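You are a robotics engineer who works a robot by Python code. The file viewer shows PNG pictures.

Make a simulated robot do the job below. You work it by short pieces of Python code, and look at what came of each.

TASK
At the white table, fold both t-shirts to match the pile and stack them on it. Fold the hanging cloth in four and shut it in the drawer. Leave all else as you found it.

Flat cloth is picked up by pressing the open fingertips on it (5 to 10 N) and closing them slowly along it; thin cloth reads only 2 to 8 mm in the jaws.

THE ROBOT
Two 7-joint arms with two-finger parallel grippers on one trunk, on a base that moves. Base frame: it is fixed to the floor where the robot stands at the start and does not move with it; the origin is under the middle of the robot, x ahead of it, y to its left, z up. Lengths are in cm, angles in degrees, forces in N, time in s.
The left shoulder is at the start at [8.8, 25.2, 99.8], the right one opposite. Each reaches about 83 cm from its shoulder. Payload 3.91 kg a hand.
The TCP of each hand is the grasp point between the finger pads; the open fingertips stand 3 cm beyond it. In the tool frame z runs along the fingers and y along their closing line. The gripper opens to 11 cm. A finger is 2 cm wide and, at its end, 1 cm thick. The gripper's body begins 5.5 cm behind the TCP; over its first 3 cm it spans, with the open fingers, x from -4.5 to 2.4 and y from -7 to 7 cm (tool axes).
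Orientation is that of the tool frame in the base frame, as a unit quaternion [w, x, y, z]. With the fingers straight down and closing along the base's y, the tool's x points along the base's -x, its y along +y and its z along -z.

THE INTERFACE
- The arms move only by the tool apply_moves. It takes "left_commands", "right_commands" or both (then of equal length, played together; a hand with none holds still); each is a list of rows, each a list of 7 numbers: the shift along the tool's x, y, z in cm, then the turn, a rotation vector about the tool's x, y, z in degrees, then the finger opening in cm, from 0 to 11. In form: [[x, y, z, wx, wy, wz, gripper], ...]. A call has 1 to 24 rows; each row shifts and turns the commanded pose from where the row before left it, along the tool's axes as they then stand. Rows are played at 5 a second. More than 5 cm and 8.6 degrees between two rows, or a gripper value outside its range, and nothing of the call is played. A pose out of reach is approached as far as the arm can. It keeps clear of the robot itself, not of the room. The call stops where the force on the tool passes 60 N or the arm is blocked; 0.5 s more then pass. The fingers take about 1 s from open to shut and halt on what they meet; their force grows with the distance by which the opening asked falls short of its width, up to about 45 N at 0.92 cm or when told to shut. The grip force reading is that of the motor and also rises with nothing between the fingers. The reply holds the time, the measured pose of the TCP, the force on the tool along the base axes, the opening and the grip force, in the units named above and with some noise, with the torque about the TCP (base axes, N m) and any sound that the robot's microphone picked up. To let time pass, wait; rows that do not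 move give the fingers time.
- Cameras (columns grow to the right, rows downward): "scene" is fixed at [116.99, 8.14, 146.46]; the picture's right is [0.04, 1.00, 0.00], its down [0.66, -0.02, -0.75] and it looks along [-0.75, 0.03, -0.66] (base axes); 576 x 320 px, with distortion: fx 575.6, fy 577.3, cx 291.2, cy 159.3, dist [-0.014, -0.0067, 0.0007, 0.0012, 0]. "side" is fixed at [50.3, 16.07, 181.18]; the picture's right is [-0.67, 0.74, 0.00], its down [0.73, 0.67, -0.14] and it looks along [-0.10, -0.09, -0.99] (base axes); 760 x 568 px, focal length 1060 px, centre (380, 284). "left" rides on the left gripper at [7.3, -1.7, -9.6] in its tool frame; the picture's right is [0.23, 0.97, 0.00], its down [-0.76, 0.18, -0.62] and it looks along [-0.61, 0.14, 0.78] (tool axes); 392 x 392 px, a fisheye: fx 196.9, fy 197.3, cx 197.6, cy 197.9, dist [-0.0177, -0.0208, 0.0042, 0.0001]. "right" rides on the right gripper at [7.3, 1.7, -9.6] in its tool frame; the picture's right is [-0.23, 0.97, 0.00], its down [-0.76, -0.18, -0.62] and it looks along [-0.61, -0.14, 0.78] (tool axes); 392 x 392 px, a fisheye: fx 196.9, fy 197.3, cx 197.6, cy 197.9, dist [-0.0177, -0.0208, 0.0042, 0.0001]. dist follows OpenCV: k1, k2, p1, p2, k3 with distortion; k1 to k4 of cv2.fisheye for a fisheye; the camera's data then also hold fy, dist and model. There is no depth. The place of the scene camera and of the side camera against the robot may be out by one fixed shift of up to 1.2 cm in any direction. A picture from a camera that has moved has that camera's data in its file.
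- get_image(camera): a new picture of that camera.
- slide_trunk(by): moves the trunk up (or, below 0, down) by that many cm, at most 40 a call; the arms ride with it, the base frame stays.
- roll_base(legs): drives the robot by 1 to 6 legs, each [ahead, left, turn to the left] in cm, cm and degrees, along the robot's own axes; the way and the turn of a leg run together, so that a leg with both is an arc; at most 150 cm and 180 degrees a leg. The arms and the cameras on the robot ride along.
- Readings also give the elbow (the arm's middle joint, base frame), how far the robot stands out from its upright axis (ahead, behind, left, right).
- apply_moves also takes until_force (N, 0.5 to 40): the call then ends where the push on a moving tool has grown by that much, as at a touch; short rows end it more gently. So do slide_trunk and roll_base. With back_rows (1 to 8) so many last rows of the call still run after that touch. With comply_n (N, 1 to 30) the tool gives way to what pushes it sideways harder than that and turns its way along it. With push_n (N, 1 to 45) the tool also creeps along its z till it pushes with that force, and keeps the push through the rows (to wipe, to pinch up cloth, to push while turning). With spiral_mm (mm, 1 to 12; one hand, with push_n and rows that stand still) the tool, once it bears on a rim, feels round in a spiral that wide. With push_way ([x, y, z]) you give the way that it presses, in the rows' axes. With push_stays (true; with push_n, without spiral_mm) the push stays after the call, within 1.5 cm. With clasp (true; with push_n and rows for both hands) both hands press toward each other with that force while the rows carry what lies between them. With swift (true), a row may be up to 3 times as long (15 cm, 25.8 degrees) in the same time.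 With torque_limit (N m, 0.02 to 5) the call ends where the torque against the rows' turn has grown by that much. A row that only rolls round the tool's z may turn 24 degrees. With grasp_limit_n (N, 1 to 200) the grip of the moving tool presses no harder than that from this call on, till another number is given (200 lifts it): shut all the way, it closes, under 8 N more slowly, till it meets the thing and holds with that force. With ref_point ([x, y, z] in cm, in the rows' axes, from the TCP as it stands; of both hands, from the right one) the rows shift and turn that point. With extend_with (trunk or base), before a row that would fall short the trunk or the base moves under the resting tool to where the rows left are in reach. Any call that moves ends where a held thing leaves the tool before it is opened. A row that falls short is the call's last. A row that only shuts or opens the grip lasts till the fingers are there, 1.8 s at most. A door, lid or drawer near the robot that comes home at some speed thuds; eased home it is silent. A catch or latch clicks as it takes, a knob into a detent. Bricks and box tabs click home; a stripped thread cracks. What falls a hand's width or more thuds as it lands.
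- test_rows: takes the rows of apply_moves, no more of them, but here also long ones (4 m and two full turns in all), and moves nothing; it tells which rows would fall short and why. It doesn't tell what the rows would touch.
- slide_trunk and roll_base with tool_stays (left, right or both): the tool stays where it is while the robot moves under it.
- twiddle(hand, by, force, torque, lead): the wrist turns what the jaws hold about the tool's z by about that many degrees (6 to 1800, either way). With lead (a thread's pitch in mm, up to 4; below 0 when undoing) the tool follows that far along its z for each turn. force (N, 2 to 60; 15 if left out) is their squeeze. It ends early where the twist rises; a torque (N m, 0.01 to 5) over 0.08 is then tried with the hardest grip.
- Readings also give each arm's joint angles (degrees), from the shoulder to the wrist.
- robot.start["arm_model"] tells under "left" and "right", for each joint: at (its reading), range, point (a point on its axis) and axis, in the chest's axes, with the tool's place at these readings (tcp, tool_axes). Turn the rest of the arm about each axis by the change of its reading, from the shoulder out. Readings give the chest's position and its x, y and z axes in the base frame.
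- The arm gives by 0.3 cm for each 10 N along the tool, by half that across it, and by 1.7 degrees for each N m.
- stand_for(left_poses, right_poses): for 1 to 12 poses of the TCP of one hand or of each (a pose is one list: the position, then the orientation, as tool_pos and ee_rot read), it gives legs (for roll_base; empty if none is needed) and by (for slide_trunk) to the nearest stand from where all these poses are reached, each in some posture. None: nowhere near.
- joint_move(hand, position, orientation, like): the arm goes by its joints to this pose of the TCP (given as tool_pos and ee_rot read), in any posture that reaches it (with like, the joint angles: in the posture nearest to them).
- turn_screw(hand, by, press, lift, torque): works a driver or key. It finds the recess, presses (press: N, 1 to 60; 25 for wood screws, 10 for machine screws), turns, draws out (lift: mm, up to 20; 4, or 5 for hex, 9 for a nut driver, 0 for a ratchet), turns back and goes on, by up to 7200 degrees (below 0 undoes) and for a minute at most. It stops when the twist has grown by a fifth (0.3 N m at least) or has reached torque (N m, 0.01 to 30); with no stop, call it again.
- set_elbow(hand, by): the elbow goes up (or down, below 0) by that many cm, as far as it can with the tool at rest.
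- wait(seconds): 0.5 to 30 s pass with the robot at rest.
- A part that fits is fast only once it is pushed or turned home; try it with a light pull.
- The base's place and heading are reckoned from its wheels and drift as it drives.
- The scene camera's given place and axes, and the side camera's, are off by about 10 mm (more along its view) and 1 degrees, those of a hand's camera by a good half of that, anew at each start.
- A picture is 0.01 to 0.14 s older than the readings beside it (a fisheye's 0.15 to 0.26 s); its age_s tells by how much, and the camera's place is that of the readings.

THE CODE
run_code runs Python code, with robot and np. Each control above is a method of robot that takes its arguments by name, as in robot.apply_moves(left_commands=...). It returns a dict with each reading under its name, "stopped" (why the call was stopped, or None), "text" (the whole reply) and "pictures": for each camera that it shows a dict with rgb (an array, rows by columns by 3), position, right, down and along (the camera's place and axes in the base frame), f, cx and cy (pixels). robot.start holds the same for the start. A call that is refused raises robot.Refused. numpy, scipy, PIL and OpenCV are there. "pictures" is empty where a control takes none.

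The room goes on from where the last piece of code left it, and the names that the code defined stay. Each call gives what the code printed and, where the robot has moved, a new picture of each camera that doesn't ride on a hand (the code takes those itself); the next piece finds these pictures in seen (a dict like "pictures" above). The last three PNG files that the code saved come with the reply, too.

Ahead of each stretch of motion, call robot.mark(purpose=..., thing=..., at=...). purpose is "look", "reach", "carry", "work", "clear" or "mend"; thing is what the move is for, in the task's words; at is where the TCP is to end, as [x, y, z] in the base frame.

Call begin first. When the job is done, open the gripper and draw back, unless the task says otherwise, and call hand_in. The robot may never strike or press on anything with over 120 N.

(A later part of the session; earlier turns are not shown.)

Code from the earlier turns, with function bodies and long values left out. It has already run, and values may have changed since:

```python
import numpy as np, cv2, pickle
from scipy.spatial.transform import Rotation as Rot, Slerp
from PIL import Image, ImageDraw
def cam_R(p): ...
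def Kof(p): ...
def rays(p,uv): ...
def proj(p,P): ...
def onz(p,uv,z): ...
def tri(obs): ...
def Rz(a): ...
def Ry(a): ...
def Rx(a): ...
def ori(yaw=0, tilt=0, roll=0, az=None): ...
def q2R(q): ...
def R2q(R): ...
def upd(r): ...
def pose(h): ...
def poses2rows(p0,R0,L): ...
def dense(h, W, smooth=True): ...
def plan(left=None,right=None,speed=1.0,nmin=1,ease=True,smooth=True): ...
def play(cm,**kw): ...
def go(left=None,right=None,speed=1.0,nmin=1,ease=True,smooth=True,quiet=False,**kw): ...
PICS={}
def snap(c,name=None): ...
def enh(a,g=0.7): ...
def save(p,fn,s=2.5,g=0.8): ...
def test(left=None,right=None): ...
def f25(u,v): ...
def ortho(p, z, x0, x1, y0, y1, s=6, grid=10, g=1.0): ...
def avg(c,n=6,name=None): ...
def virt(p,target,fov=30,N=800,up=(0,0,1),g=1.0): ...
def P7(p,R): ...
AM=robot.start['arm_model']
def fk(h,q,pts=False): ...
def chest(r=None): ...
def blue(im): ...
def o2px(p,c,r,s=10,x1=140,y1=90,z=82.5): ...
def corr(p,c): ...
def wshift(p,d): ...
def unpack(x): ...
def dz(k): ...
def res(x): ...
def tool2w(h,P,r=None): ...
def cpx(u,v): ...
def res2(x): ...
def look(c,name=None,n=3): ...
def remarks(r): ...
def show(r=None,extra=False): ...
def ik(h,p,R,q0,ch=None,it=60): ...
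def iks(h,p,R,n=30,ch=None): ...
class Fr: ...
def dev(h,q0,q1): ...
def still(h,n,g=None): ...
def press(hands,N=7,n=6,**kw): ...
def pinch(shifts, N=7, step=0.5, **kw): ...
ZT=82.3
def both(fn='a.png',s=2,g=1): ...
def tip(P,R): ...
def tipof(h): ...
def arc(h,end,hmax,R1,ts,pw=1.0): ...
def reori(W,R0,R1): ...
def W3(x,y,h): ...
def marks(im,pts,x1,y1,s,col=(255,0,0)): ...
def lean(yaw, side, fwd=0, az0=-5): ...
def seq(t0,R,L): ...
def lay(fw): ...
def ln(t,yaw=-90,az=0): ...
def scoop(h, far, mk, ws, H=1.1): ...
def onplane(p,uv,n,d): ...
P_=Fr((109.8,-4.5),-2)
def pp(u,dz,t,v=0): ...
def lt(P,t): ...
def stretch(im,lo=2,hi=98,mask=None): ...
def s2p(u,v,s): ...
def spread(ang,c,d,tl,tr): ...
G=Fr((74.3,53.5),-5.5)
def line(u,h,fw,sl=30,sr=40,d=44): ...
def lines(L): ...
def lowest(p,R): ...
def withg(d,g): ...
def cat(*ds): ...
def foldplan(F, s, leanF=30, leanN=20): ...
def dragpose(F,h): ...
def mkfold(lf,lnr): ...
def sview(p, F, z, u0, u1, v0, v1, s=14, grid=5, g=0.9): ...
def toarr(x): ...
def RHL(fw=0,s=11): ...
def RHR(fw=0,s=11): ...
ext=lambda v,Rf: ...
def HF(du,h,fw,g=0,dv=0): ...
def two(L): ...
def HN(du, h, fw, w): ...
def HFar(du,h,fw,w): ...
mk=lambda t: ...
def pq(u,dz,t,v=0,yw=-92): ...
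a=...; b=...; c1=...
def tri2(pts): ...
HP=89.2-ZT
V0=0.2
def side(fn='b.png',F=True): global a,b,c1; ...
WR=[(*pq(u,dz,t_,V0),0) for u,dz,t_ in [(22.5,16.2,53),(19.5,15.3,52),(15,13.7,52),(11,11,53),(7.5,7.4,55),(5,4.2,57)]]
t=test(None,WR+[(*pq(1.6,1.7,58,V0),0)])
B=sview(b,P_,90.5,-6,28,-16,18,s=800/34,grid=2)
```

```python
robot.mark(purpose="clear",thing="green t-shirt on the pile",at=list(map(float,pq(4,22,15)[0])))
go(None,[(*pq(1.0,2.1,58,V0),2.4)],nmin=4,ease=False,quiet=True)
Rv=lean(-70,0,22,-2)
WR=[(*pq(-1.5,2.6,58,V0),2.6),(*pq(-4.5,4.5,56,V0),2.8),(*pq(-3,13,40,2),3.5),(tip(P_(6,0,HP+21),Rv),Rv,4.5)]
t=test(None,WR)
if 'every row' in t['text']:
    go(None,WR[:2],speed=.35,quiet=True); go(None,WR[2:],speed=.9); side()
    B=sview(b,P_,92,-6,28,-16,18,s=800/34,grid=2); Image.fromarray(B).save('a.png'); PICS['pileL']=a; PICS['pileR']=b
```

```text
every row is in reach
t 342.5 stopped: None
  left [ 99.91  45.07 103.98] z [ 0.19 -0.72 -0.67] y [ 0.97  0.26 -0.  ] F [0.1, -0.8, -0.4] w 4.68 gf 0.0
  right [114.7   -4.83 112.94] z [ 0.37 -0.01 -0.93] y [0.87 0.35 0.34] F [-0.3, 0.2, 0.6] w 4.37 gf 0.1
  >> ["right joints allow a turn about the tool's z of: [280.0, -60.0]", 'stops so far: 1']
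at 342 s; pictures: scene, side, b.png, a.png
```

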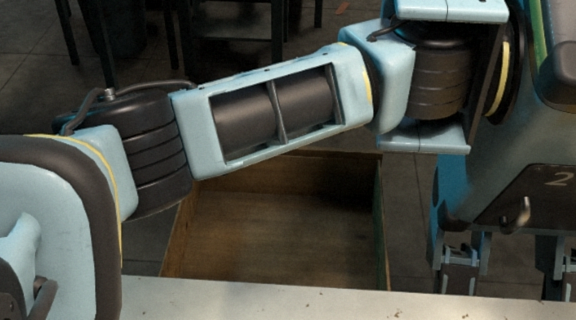

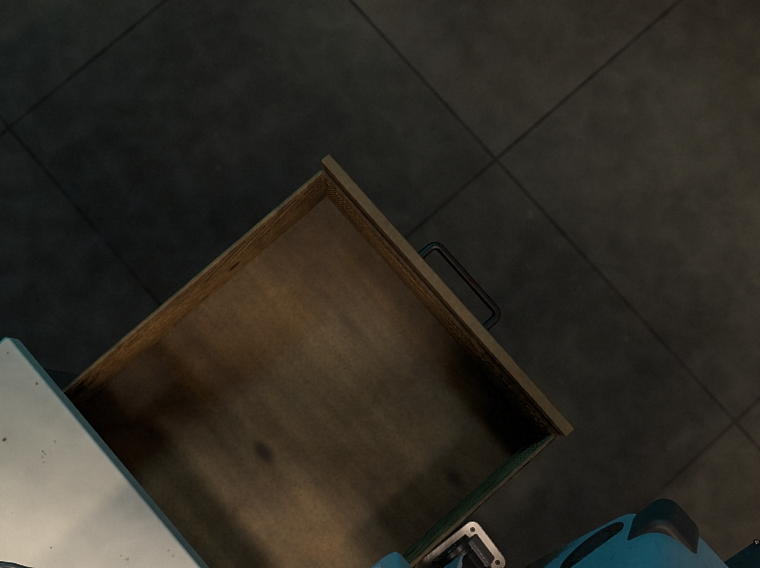

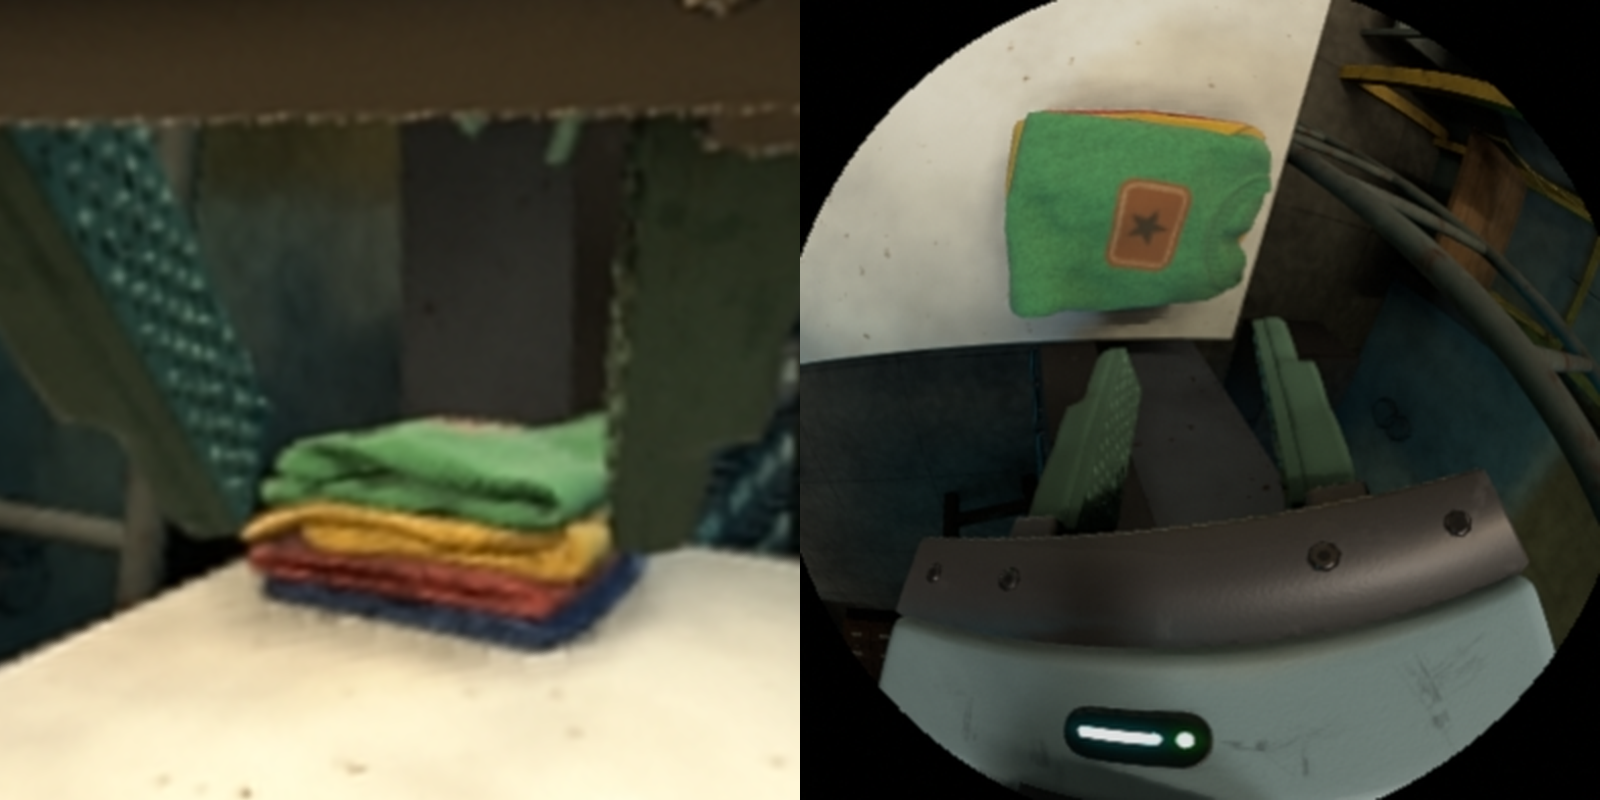

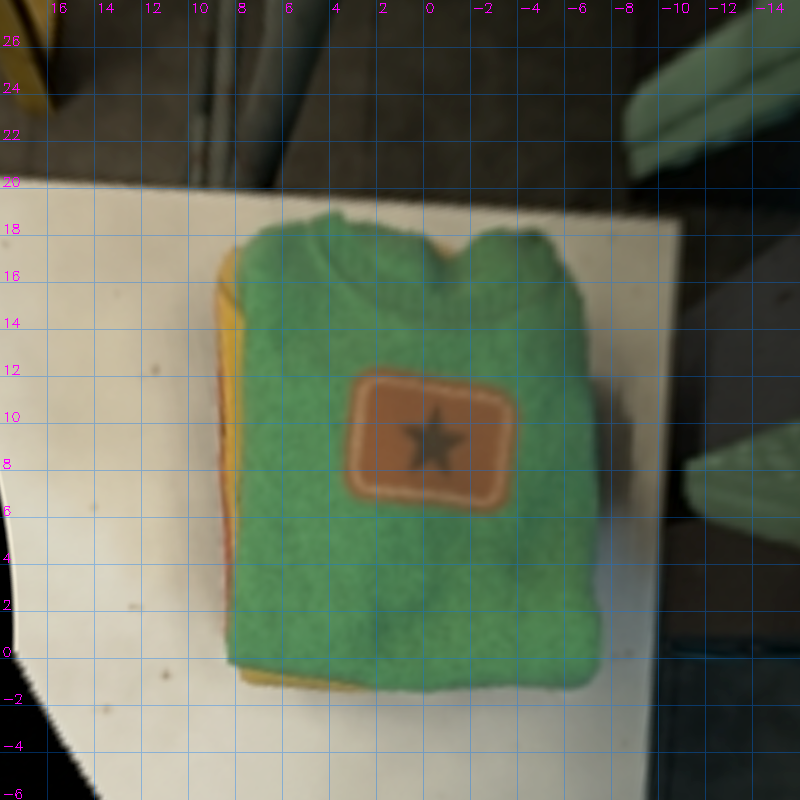

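```python
print(list(PICS.keys()))
azT=-5.5
def RC(t,yw=0): return ln(t,azT-90+yw,azT+yw)
for t_ in (80,):
    WL=[(tip(np.array([108,58,108.]),ln(45,-92,-20)),ln(45,-92,-20),6),(tip(np.array([121,66,106.]),RC(t_)),RC(t_),6)]
    WR=[(tip(np.array([116,22,110.]),RC(50)),RC(50),6),(tip(np.array([119,43,106.]),RC(t_)),RC(t_),6)]
    t=test(WL,WR)
    t=test(WL+[(tip(np.array([138.5,63,102.5]),RC(115)),RC(115),7)],WR+[(tip(np.array([136.5,43,102.5]),RC(115)),RC(115),7)])
im,c=virt(PICS['pileL'],[138,45,108],fov=50,N=700); Image.fromarray(im).save('a.png')
```

```text
['L1', 'R1', 'S1', 'D1', 'L2', 'R2', 'S2', 'D2', 'L3', 'R3', 'L4', 'R4', 'G1', 'G1l', 'G2', 'H1l', 'H1r', 'H2r', 'H2l', 'H3r', 'H3l', 'H4r', 'gL0', 'gR0', 'gL1', 'gR1', 'gL2', 'gR2', 'gL3', 'gR3', 'gL4', 'gR4', 'gL5', 'gR5', 'gL6', 'gR6', 'gL7', 'gR7', 'gR8', 'gL9', 'gR9', 'pileL', 'pileR']
every row is in reach
right hand would fall short: row 3 (row 3: joint 3, 5 at its end (1 is at the shoulder); short by 7.9 cm and 15.0 degrees; another posture of the arm reaches the last pose; with extend_with the robot looks for a place from which the rows are in reach)
at 342 s; pictures: scene, side, a.png
```

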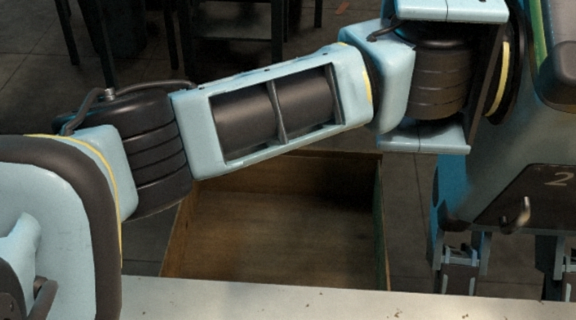

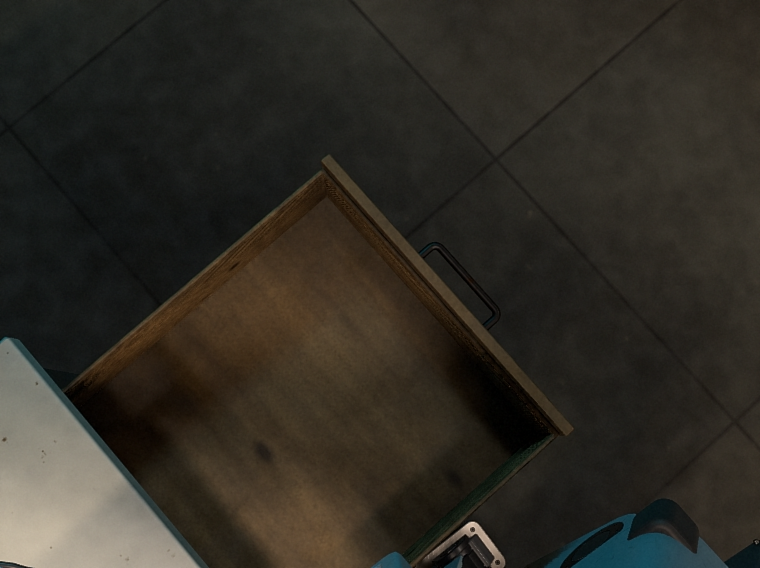

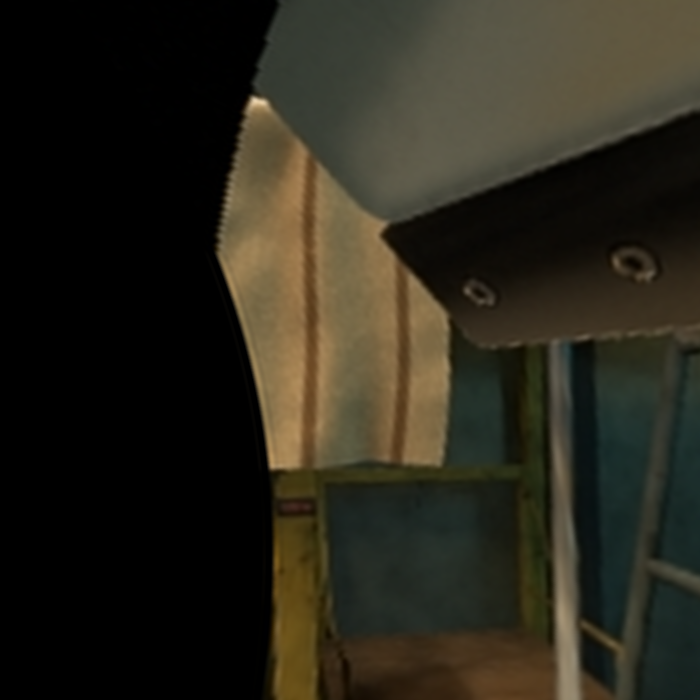

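```python
am=robot.start['arm_model']
for h in('left','right'):
    print(h,[ (j['range']) for j in am[h]['joints']] if 'joints' in am[h] else am[h].keys())
show(extra=True)
```

```text
left dict_keys(['at', 'range', 'point', 'axis', 'slides', 'tcp', 'tool_axes'])
right dict_keys(['at', 'range', 'point', 'axis', 'slides', 'tcp', 'tool_axes'])
t 342.5 stopped: None
  left [ 99.91  45.07 103.98] z [ 0.19 -0.72 -0.67] y [ 0.97  0.26 -0.  ] F [0.1, -0.8, -0.4] w 4.68 gf 0.0
     J [107.4, 36.3, -75.3, 132.1, 68.7, -58.7, 29.9] elb [99.01, 88.78, 110.41]
  right [114.7   -4.83 112.94] z [ 0.37 -0.01 -0.93] y [0.87 0.35 0.34] F [-0.3, 0.2, 0.6] w 4.37 gf 0.1
     J [116.4, 58.6, -58.6, 73.2, -102.8, 98.5, -105.0] elb [80.71, -4.61, 115.71]
  base [60.27, 50.01, -6.0] chest [64.73, 49.51, 114.96] trunk [-40.4, 11.0] out [64.0, 29.0, 50.0, 60.0]
  >> ["right joints allow a turn about the tool's z of: [280.0, -60.0]", 'stops so far: 1']
at 342 s; pictures: none, as the robot has not moved
```

```python
print(AM['left']['range'],AM['right']['range'])
def Rf(azf,pitch,roll):
    # fingers toward azimuth azf, pitched up by 'pitch'; roll 0: camera on top, jaws close level; roll 90: camera to the left... 
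    z=Rz(azf)@Ry(-pitch)@np.array([1.,0,0]); x=Rz(azf)@Ry(-pitch)@np.array([0,0,1.]); y=np.cross(z,x)
    return np.c_[x,y,z]@Rz(roll)
print(np.round(Rf(0,0,90),2), np.round(ln(90,-90,0),2))
qn={'left':np.array([113,30,-80,100,90,-80,0.]),'right':np.array([120,20,-85,90,-80,90,0.])}
for h,P,cands in (('right',[136.5,43,102.5],[(35,0,0),(35,0,180),(45,-10,0),(45,-10,180),(20,20,-90),(20,20,90),(0,25,90),(0,25,-90),(30,15,-45),(30,15,135)]),
                  ('left',[138.5,63,102.5],[(-45,0,0),(-45,0,180),(-55,-10,0),(-55,-10,180),(-25,20,-90),(-25,20,90),(-10,25,90),(-10,25,-90),(-40,15,45),(-40,15,-135)])):
    for c in cands:
        R=Rf(*c); S=iks(h,tip(np.array(P),R),R,n=24)
        S=[s for s in S if s[1][0]>40]
        print(h,c,[(round(s[0]),np.round(s[1]).astype(int).tolist(),np.round(s[2]).astype(int).tolist()) for s in S[:2]])
```

```text
[[-66.0, 170.0], [-23.0, 147.0], [-147.0, 147.0], [2.0, 144.0], [-164.0, 164.0], [-115.0, 115.0], [-172.0, 172.0]] [[-66.0, 170.0], [-23.0, 147.0], [-147.0, 147.0], [2.0, 144.0], [-164.0, 164.0], [-115.0, 115.0], [-172.0, 172.0]]
[[ 0.  0.  1.]
 [-1. -0.  0.]
 [ 0. -1.  0.]] [[-0.  0.  1.]
 [ 1.  0.  0.]
 [-0.  1. -0.]]
right (35, 0, 0) [(44, [103, 21, -88, 69, -51, -10, -50], [94, 12, 107]), (43, [97, 20, -77, 69, -28, -6, -80], [94, 12, 104])]
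right (35, 0, 180) [(42, [92, 19, -68, 69, 18, -6, 45], [93, 13, 102]), (41, [90, 18, -64, 69, 32, -7, 29], [93, 13, 101])]
right (45, -10, 0) [(44, [109, 21, -91, 63, -28, 9, -68], [95, 12, 110]), (44, [108, 21, -90, 63, -33, 10, -63], [95, 12, 110])]
right (45, -10, 180) [(42, [98, 19, -69, 63, 105, -18, -38], [94, 13, 105]), (33, [85, 10, -38, 63, 78, -35, -37], [93, 18, 99])]
right (20, 20, -90) [(36, [93, 13, -83, 63, -71, -38, -132], [94, 17, 101]), (27, [74, 4, -46, 63, -103, -17, -135], [90, 21, 93])]
right (20, 20, 90) [(35, [86, 12, -71, 63, -80, -31, 44], [93, 17, 98]), (33, [83, 10, -64, 63, 95, 28, -137], [92, 18, 97])]
right (0, 25, 90) [(23, [82, 0, -66, 55, -77, -49, 28], [92, 24, 97]), (23, [81, 0, -63, 55, -79, -48, 27], [92, 24, 96])]
right (0, 25, -90) [(24, [86, 1, -73, 55, 109, 53, 29], [93, 23, 98]), (18, [77, -3, -54, 55, -88, -43, -154], [91, 26, 95])]
right (30, 15, -45) [(40, [99, 17, -91, 64, -77, -30, -71], [94, 14, 104]), (35, [82, 12, -57, 64, -107, -12, -69], [91, 17, 97])]
right (30, 15, 135) [(37, [84, 14, -62, 64, 79, 15, -71], [92, 16, 98]), (35, [82, 12, -57, 64, 71, 12, -67], [91, 17, 97])]
left (-45, 0, 0) [(66, [92, 43, -69, 72, -11, 13, -97], [95, 92, 104]), (65, [90, 42, -65, 72, -22, 14, -89], [95, 92, 103])]
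left (-45, 0, 180) [(67, [98, 44, -79, 72, 14, 13, 63], [96, 93, 106]), (50, [72, 27, -23, 72, 95, -33, -54], [94, 86, 95])]
left (-55, -10, 0) [(60, [91, 38, -54, 62, -55, 37, -63], [97, 90, 104]), (60, [97, 40, -68, 62, -39, 32, -71], [97, 91, 106])]
left (-55, -10, 180) [(55, [84, 32, -36, 62, 107, -44, -57], [97, 88, 101]), (50, [81, 27, -24, 62, 96, -51, -55], [97, 85, 99])]
left (-25, 20, -90) [(54, [72, 31, -47, 76, -99, -19, 58], [93, 87, 95]), (53, [70, 30, -44, 76, -104, -17, 60], [93, 87, 94])]
left (-25, 20, 90) [(51, [71, 30, -45, 76, -102, -17, -121], [93, 87, 94]), (48, [67, 25, -34, 76, 60, 11, 69], [92, 85, 92])]
left (-10, 25, 90) [(45, [67, 22, -40, 75, 90, 30, 33], [93, 82, 92]), (39, [63, 16, -29, 75, 80, 22, 34], [91, 80, 90])]
left (-10, 25, -90) [(51, [75, 28, -57, 75, -78, -40, 34], [94, 85, 95]), (49, [73, 26, -52, 75, -82, -37, 34], [94, 85, 94])]
left (-40, 15, 45) [(48, [93, 41, -80, 70, -116, -27, -34], [96, 91, 104]), (46, [92, 41, -78, 70, -118, -26, -33], [96, 91, 103])]
left (-40, 15, -135) [(64, [91, 41, -77, 70, 60, 26, -32], [96, 91, 103]), (63, [90, 40, -75, 70, 59, 25, -31], [96, 91, 103])]
at 342 s; pictures: none, as the robot has not moved
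```

```python
RR_=Rf(50,-14,0); RL_=Rf(-38,-8,180)
Rm=Rot.from_matrix([pose('right')[1],RR_]); Rm=Slerp([0,1],Rm)([.5]).as_matrix()[0]
Lm=Slerp([0,1],Rot.from_matrix([pose('left')[1],RL_]))([.5]).as_matrix()[0]
WR=[(tip(np.array([121,9,108.]),Rm),Rm,5),(tip(np.array([125,25,104.]),RR_),RR_,5.5)]
WL=[(tip(np.array([113,57,103.]),Lm),Lm,5),(tip(np.array([122,71,104.]),RL_),RL_,5.5)]
Rg=Rf(30,-8,0); Lg=Rf(-41,-8,180)
t=test(WL+[(tip(np.array([139,62.5,102.5]),Lg),Lg,5.5)],WR+[(tip(np.array([137,43.5,102.5]),Rg),Rg,5.5)])
if 'every row' in t['text']:
    robot.mark(purpose="reach",thing="hanging cloth (lower corners)",at=list(map(float,tip(np.array([137,43.5,102.5]),Rg))))
    go(WL,WR); show(extra=True)
    a=look('left','cL0',5); b=look('right','cR0',5); both()
    im,c1=virt(a,[138.5,53,111],fov=65,N=800); im2,c2=virt(b,[137,45,107],fov=55,N=800)
    Image.fromarray(np.hstack([im,im2])).save('b.png')
```

```text
every row is in reach
t 345.6 stopped: None
  left [119.65  72.9  104.42] z [ 0.78 -0.61 -0.14] y [0.62 0.79 0.01] F [0.7, -0.2, 1.1] w 5.58 gf 0.1
  right [123.29  22.79 104.8 ] z [ 0.63  0.74 -0.24] y [ 0.76 -0.64 -0.  ] F [0.3, 0.5, 2.7] w 5.58 gf 0.0
  >> ["left joints allow a turn about the tool's z of: [320.0, -220.0]", "right joints allow a turn about the tool's z of: [300.0, -130.0]", 'stops so far: 1']
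t 345.6 stopped: None
  left [119.65  72.9  104.42] z [ 0.78 -0.61 -0.14] y [0.62 0.79 0.01] F [0.7, -0.2, 1.1] w 5.58 gf 0.1
     J [72.2, 74.4, -52.7, 118.8, 32.2, -11.8, 45.9] elb [81.51, 104.71, 107.59]
  right [123.29  22.79 104.8 ] z [ 0.63  0.74 -0.24] y [ 0.76 -0.64 -0.  ] F [0.3, 0.5, 2.7] w 5.58 gf 0.0
     J [80.2, 45.5, -42.3, 88.2, -73.4, 41.5, -41.8] elb [82.89, -0.11, 101.28]
  base [60.28, 50.01, -6.0] chest [64.74, 49.53, 115.03] trunk [-40.4, 11.0] out [70.0, 29.0, 64.0, 56.0]
  >> ["left joints allow a turn about the tool's z of: [320.0, -220.0]", "right joints allow a turn about the tool's z of: [300.0, -130.0]", 'stops so far: 1']
at 346 s; pictures: scene, side, a.png, b.png
```

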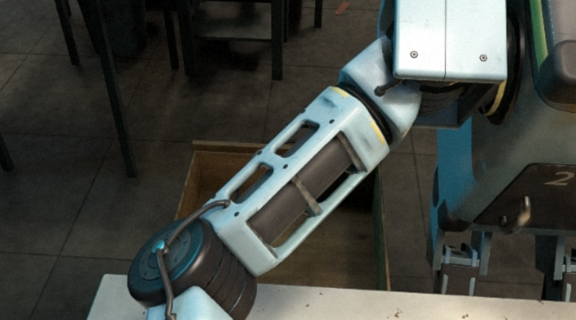

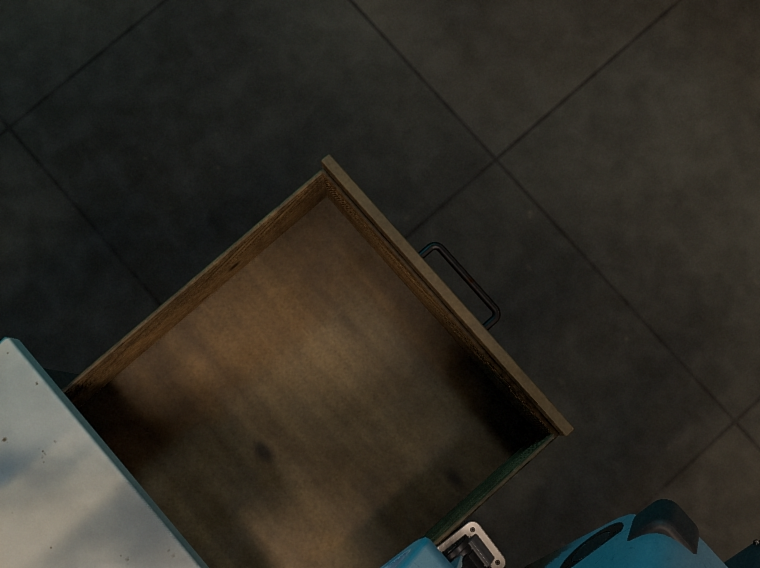

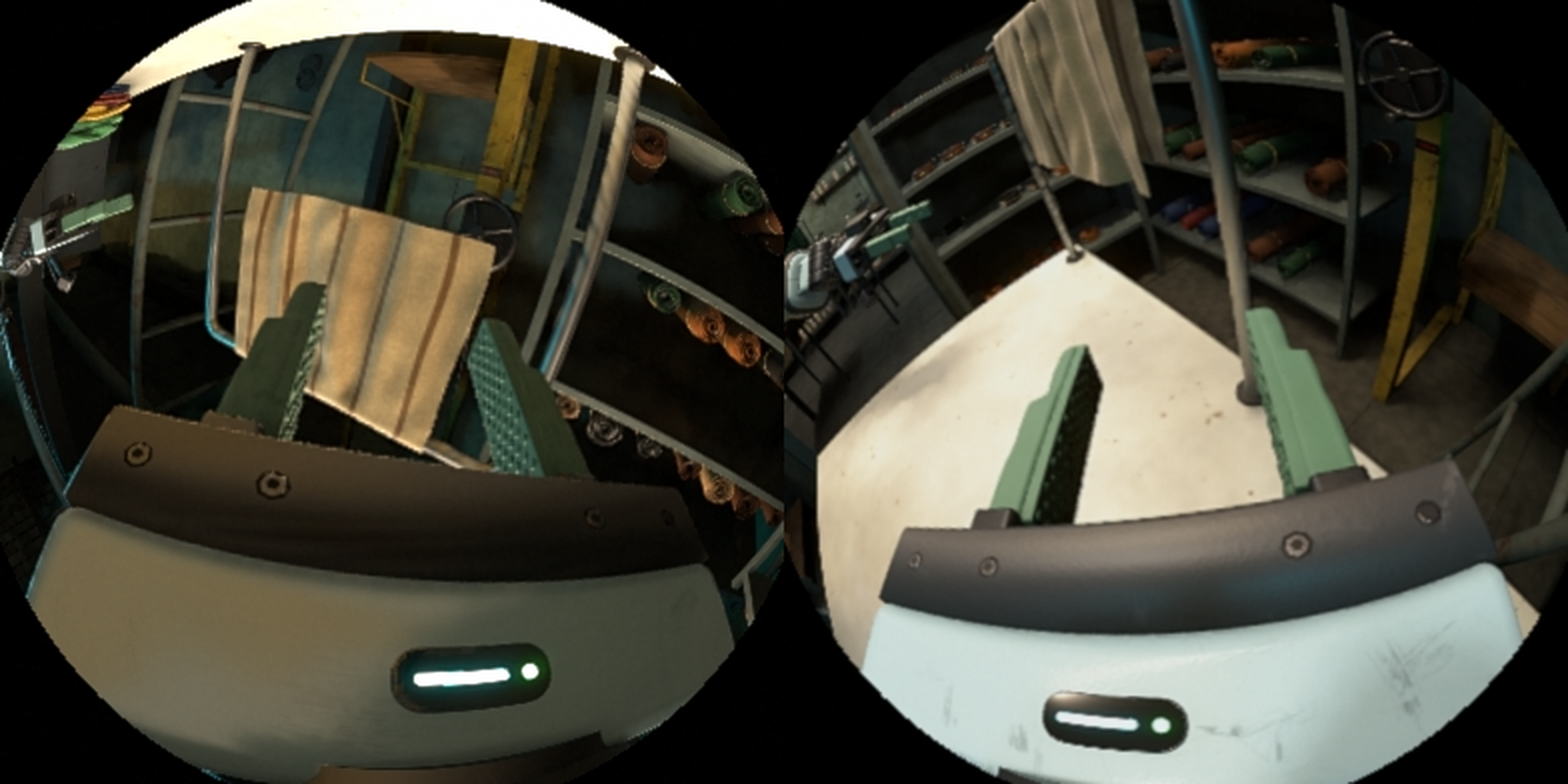

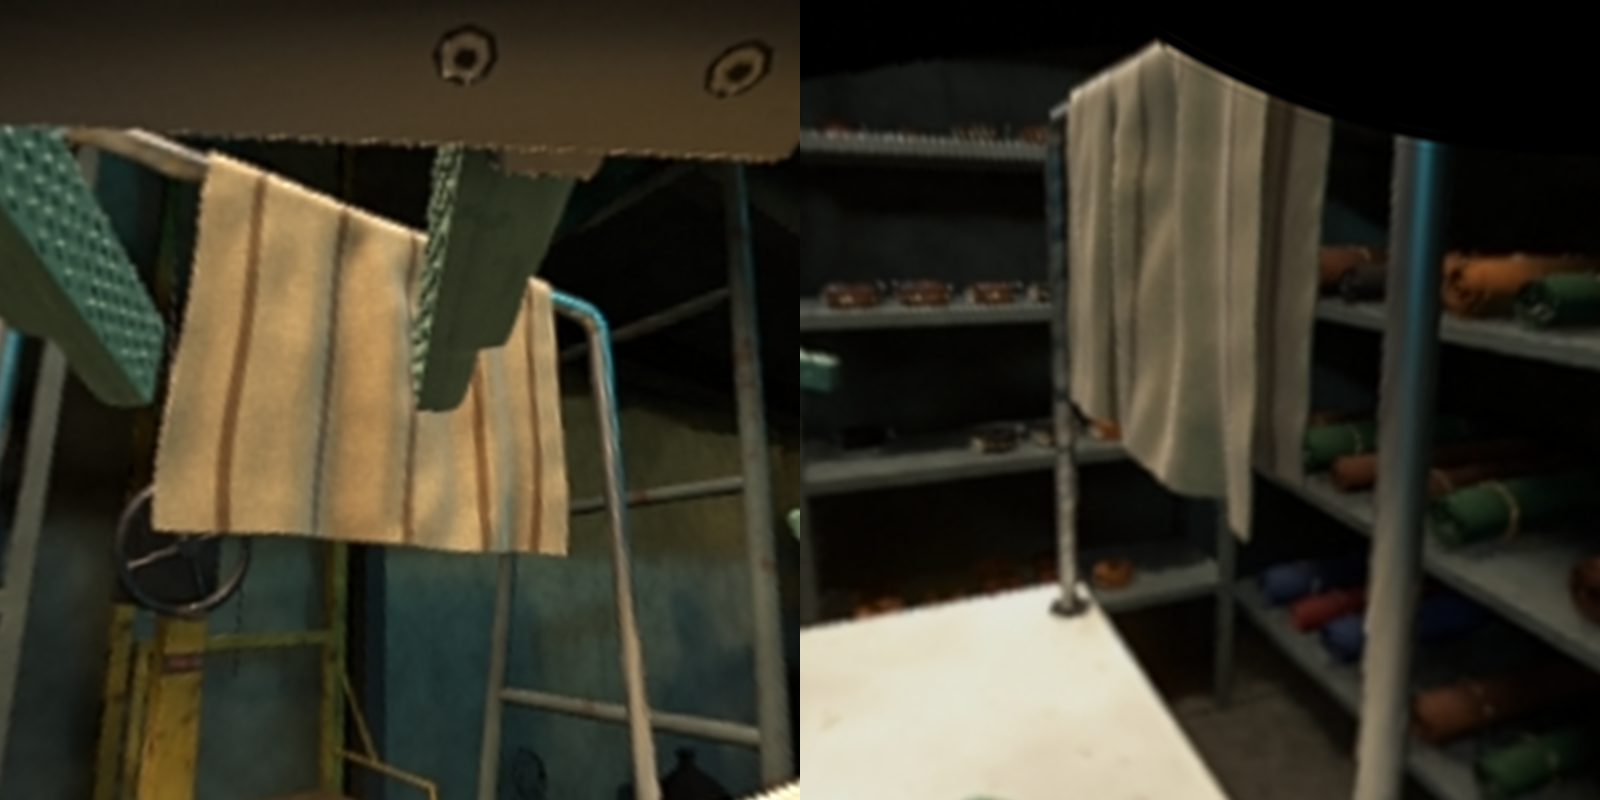

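```python
def T2(p1,p2,n):
    Y,e=tri([(c1,np.array(p1,float)),(c2,np.array(p2,float))]); print(n,np.round(Y,1),np.round(G.inv(Y),1),e); return Y
NR=T2((567,555),(448,543),'near right'); NL=T2((153,529),(272,400),'near left'); TL=T2((210,152),(275,92),'top left')
T2((537,553),(428,520),'stripe5');T2((488,549),(380,493),'stripe4');T2((410,541),(365,486),'stripe3?');T2((315,535),(330,455),'stripe2');T2((222,532),(318,422),'stripe1')
def onv(c,px,v):
    d=rays(c,np.array(px,float))[0]; o=c['position']; s_=(v-G.inv(o)[1])/(d@np.array(G.v)); return o+s_*d
vr_=G.inv(NR)[1]
for n,c,px in(('far right',c2,(500,482)),('top right',c1,(548,281)),('near edge mid',c2,(455,300)),('far edge mid',c2,(518,300))):
    for dv in (-1,0,1):
        Y=onv(c,px,vr_+dv); print(n,np.round(Y,1),np.round(G.inv(Y),1),end=' | ')
    print()
print(a['position'],b['position'])
```

```text
near right [136.2  39.7 102.1] [62.9 -7.8] [0.17, 0.17]
near left [139.1  67.3 102.4] [63.2 20. ] [0.28, 0.28]
top left [139.7  66.3 123.3] [63.9 19. ] [0.06, 0.06]
stripe5 [136.8  42.2 102.2] [63.3 -5.2] [0.15, 0.15]
stripe4 [137.   46.9 102.1] [63.  -0.5] [0.01, 0.01]
stripe3? [138.6  51.8 101.6] [64.2  4.4] [0.81, 0.81]
stripe2 [139.4  58.1 101.7] [64.3 10.8] [0.79, 0.79]
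stripe1 [140.8  63.1 102.1] [65.2 15.9] [0.31, 0.31]
far right [137.8  38.6 104.9] [64.6 -8.8] | far right [138.5  39.5 104.5] [65.2 -7.8] | far right [139.2  40.4 104.1] [65.8 -6.8] | 
top right [136.6  38.7 123.6] [63.4 -8.8] | top right [135.9  39.8 123. ] [62.6 -7.8] | top right [135.1  40.8 122.3] [61.8 -6.8] | 
near edge mid [135.7  38.8 111.9] [62.5 -8.8] | near edge mid [136.3  39.7 111.8] [63.1 -7.8] | near edge mid [137.   40.7 111.7] [63.6 -6.8] | 
far edge mid [138.3  38.5 111.8] [65.2 -8.8] | far edge mid [139.   39.5 111.7] [65.8 -7.8] | far edge mid [139.8  40.4 111.6] [66.4 -6.8] | 
[110.35  77.93  99.21] [120.59  15.97 114.05]
at 346 s; pictures: none, as the robot has not moved
```

```python
for n,p1,p2 in(('left post',(630,57),(1075-784,256)),('right post',(252,48),(1247-784,392))):
    Y,e=tri([(a,np.array(p1)/2),(b,np.array(p2)/2)]); print(n,np.round(Y,1),np.round(G.inv(Y),1),e)
def GZ(u,v,z): return G(u,v,z-ZT)
Rg=Rf(37+azT,-6,0); Lg=Rf(-34+azT,-6,180)
WR=[(tip(GZ(55,-15,103.8),Rf(42+azT,-9,0)),Rf(42+azT,-9,0),4.8),(tip(GZ(59.2,-10,103.2),Rg),Rg,4.6)]
WL=[(tip(GZ(54,22.5,103.8),Lg),Lg,4.6),(tip(GZ(59.7,21.1,103.4),Lg),Lg,4.2)]
t=test(WL,WR)
if 'every row' in t['text']:
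    go(WL,WR,speed=.7)
    a=look('left','cL1',5); b=look('right','cR1',5); both()
    im,c1=virt(a,GZ(63.2,18,104),fov=60,N=800); im2,c2=virt(b,GZ(63,-6,104),fov=60,N=800)
    for I,c,X in((im,c1,NL),(im2,c2,NR)):
        uv=proj(c,X[None])[0] if False else None
        d=X-c['position']; uv=(400+c['f']*(d@c['right'])/(d@c['along']),400+c['f']*(d@c['down'])/(d@c['along']))
        cv2.circle(I,(int(uv[0]),int(uv[1])),6,(255,0,255),2)
    Image.fromarray(np.hstack([im,im2])).save('b.png')
```

```text
left post [140.5  73.8  82.9] [64.  26.6] [0.47, 0.47]
right post [136.2  32.8  83.2] [ 63.6 -14.7] [0.09, 0.09]
every row is in reach
t 347.3 stopped: None
  left [133.42  70.75 103.83] z [ 0.77 -0.63 -0.1 ] y [ 0.64  0.77 -0.  ] F [1.0, -0.6, 1.1] w 4.19 gf 0.0
  right [129.69  36.37 103.49] z [ 0.85  0.52 -0.11] y [ 0.52 -0.85 -0.  ] F [-0.8, 0.7, 2.7] w 4.5 gf 0.0
  >> ["left joints allow a turn about the tool's z of: [320.0, -160.0]", "right joints allow a turn about the tool's z of: [160.0, -230.0]", 'stops so far: 1']
at 347 s; pictures: scene, side, a.png, b.png
```

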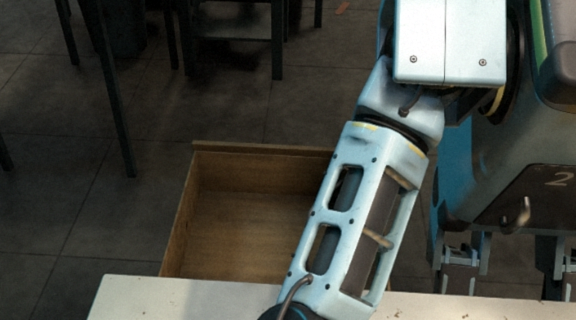

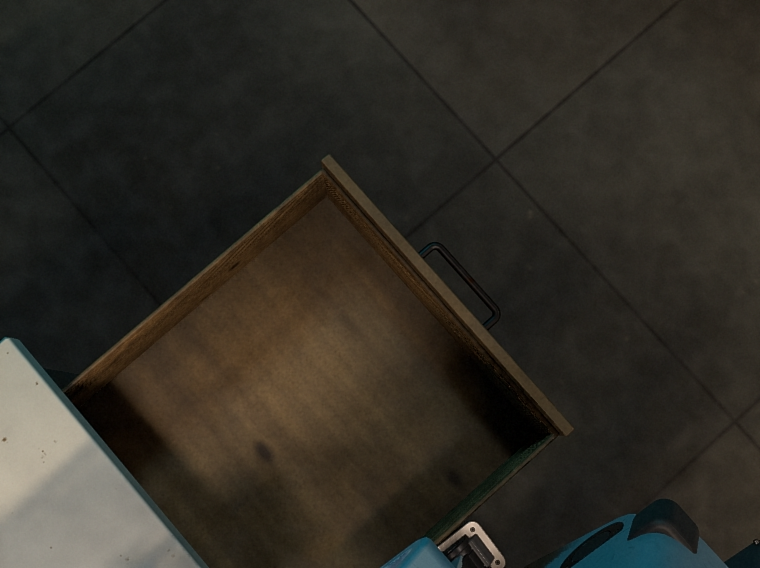

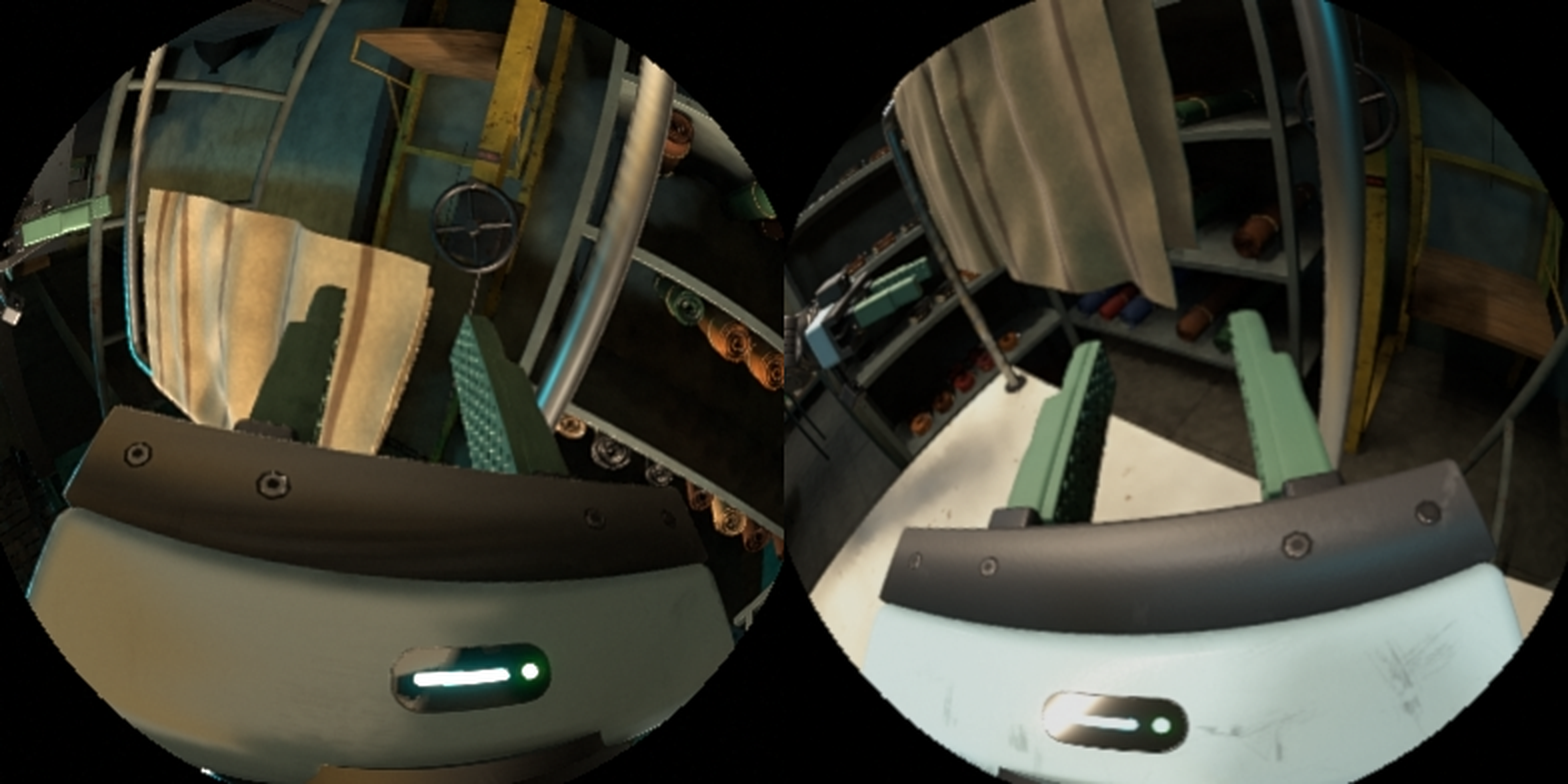

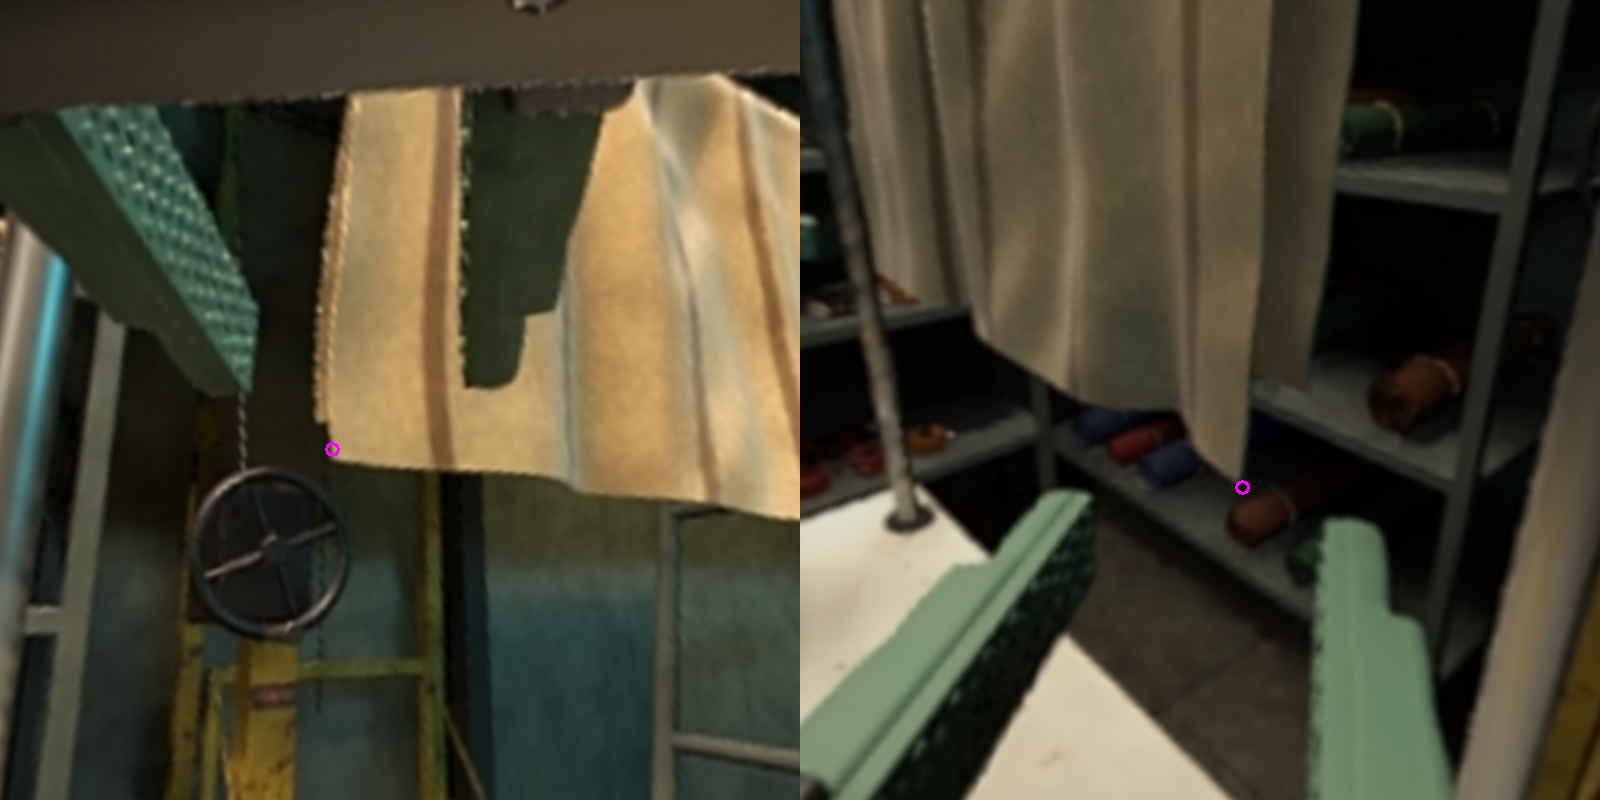

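```python
WR=[(tip(GZ(61.9,-7.9,103.0),Rg),Rg,4.4),(tip(GZ(63.1,-5.6,102.95),Rg),Rg,4.2)]
WL=[(tip(GZ(62,19.6,103.0),Lg),Lg,4.2),(tip(GZ(64.2,18.0,102.95),Lg),Lg,4.0)]
go(WL,WR,speed=.35)
a=look('left','cL2',4); b=look('right','cR2',4)
im,c1=virt(a,GZ(63.2,18,104),fov=60,N=800); im2,c2=virt(b,GZ(63,-6,104),fov=60,N=800)
Image.fromarray(np.hstack([im,im2])).save('b.png')
```

```text
t 349.0 stopped: None
  left [137.64  67.12 103.19] z [ 0.77 -0.63 -0.1 ] y [ 0.63  0.77 -0.  ] F [0.9, -0.2, 1.2] w 3.97 gf 0.1
  right [134.03  40.33 103.28] z [ 0.85  0.52 -0.1 ] y [ 0.52 -0.85 -0.  ] F [-0.8, 0.8, 2.8] w 4.19 gf 0.0
  >> ["left joints allow a turn about the tool's z of: [310.0, -150.0]", "right joints allow a turn about the tool's z of: [150.0, -230.0]", 'stops so far: 1']
at 349 s; pictures: scene, side, b.png
```

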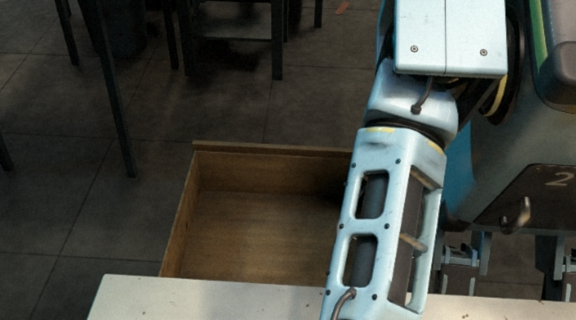

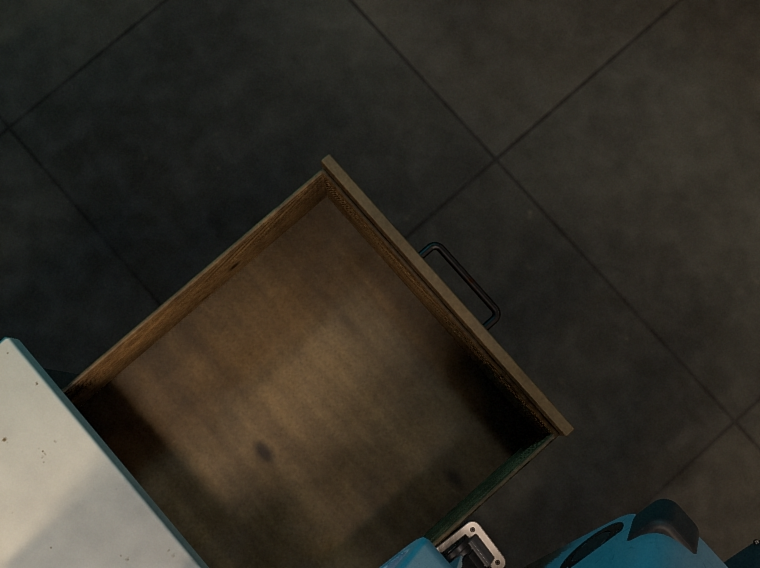

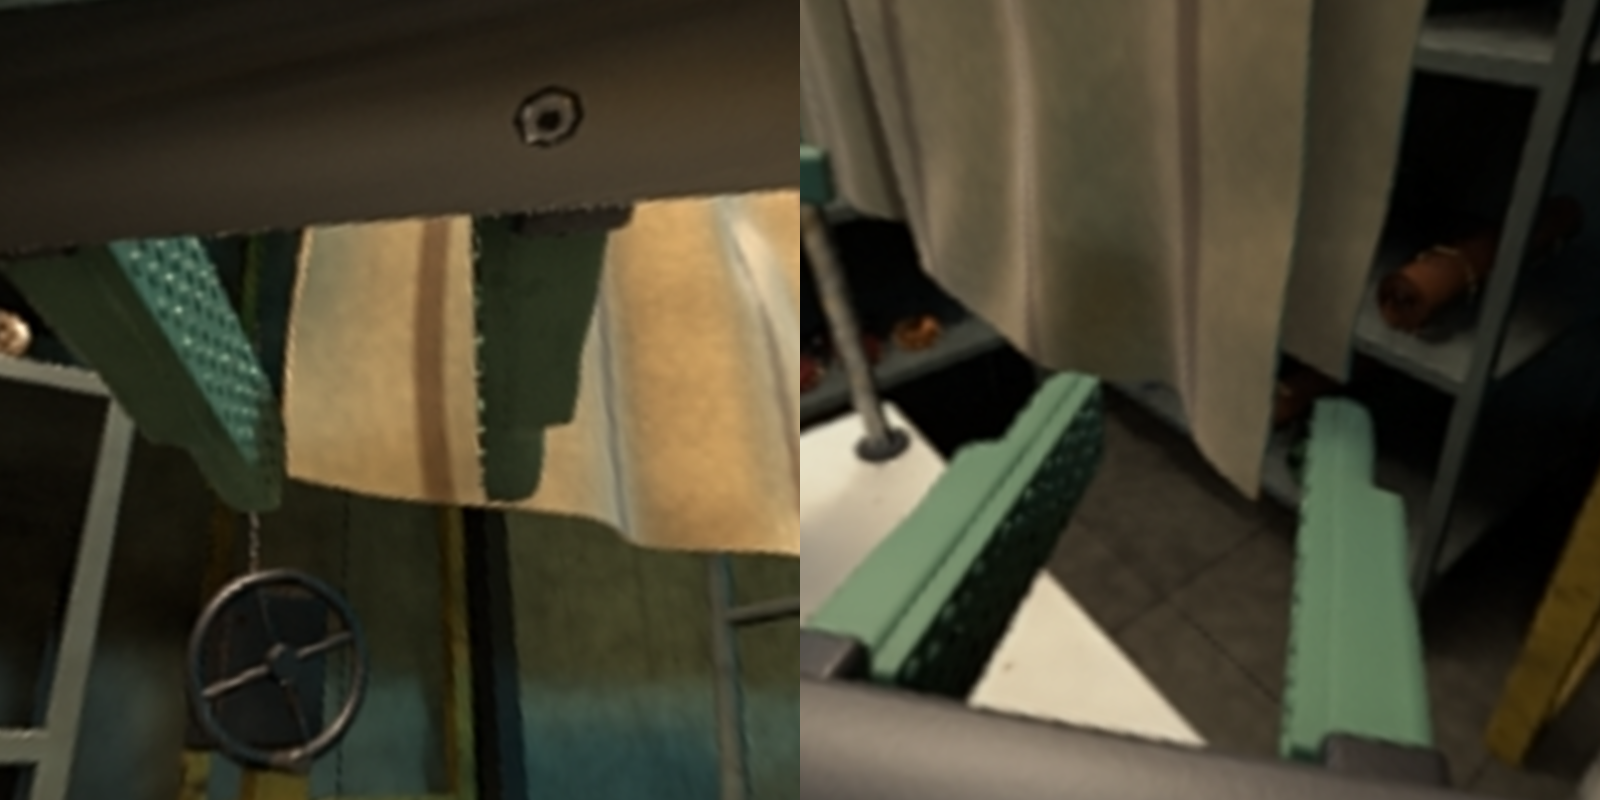

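```python
def vc(name,target,fov):
    return virt(PICS[name],target,fov=fov,N=800)[1]
obsL=[(vc('cL0',[138.5,53,111],65),(153,529)),(vc('cL1',GZ(63.2,18,104),60),(332,461)),(c1,(290,477))]
obsR=[(vc('cR0',[137,45,107],55),(448,543)),(vc('cR1',GZ(63,-6,104),60),(443,483)),(c2,(457,498))]
for h,obs in(('left',obsL),('right',obsR)):
    for sub in (obs,obs[1:]):
        Y,e=tri([(c,np.array(p,float)) for c,p in sub]); p,R=pose(h)
        print(h,np.round(G.inv(Y),1),round(Y[2],1),e,'tool',np.round(R.T@(Y-p),1))
Y,e=tri([(vc('cR0',[137,45,107],55),np.array((500,482.))),(vc('cR1',GZ(63,-6,104),60),np.array((508,391.))),(c2,np.array((548,383.)))]); p,R=pose('right'); print('far',np.round(G.inv(Y),1),Y[2],e,np.round(R.T@(Y-p),1))
```

```text
left [63.5 19.9] 102.1 [0.08, 0.08, 0.16] tool [0.9 1.2 1.4]
left [63.  20.2] 102.0 [0.11, 0.11] tool [1.1 1.1 0.9]
right [63.2 -7.4] 102.1 [0.08, 0.14, 0.13] tool [-1.   1.5  2.1]
right [64.  -6.7] 101.3 [0.0, 0.0] tool [-1.7  1.4  3.3]
far [65.1 -8. ] 104.44389668011182 [0.15, 0.14, 0.06] [1.5 3.1 3. ]
at 349 s; pictures: none, as the robot has not moved
```

```python
WR=[(tip(GZ(63.7,-4.9,103.05),Rg),Rg,3.4)]
WL=[(tip(GZ(64.6,17.9,103.05),Lg),Lg,3.4)]
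go(WL,WR,nmin=2,ease=False,quiet=True)
r=play({'left_commands':[[0,0,0,0,0,0,g] for g in(2.4,1.4,0.4,0,0)],'right_commands':[[0,0,0,0,0,0,g] for g in(2.4,1.4,0.4,0,0)]}); show(r)
a=look('left',n=3); b=look('right',n=3)
im,c1=virt(a,GZ(63.2,18,104),fov=60,N=800); im2,c2=virt(b,GZ(63,-6,104),fov=60,N=800)
Image.fromarray(np.hstack([im,im2])).save('b.png')
```

```text
t 352.1 stopped: None
  left [138.03  67.08 103.37] z [ 0.77 -0.63 -0.1 ] y [ 0.64  0.77 -0.  ] F [0.9, 0.2, 1.0] w 0.19 gf 45.1
  right [134.73  40.93 103.38] z [ 0.85  0.52 -0.11] y [ 0.52 -0.85 -0.  ] F [-0.8, 0.9, 2.8] w 0.19 gf 45.1
  >> ["left joints allow a turn about the tool's z of: [310.0, -150.0]", "right joints allow a turn about the tool's z of: [150.0, -230.0]", 'stops so far: 1']
at 352 s; pictures: scene, side, b.png
```

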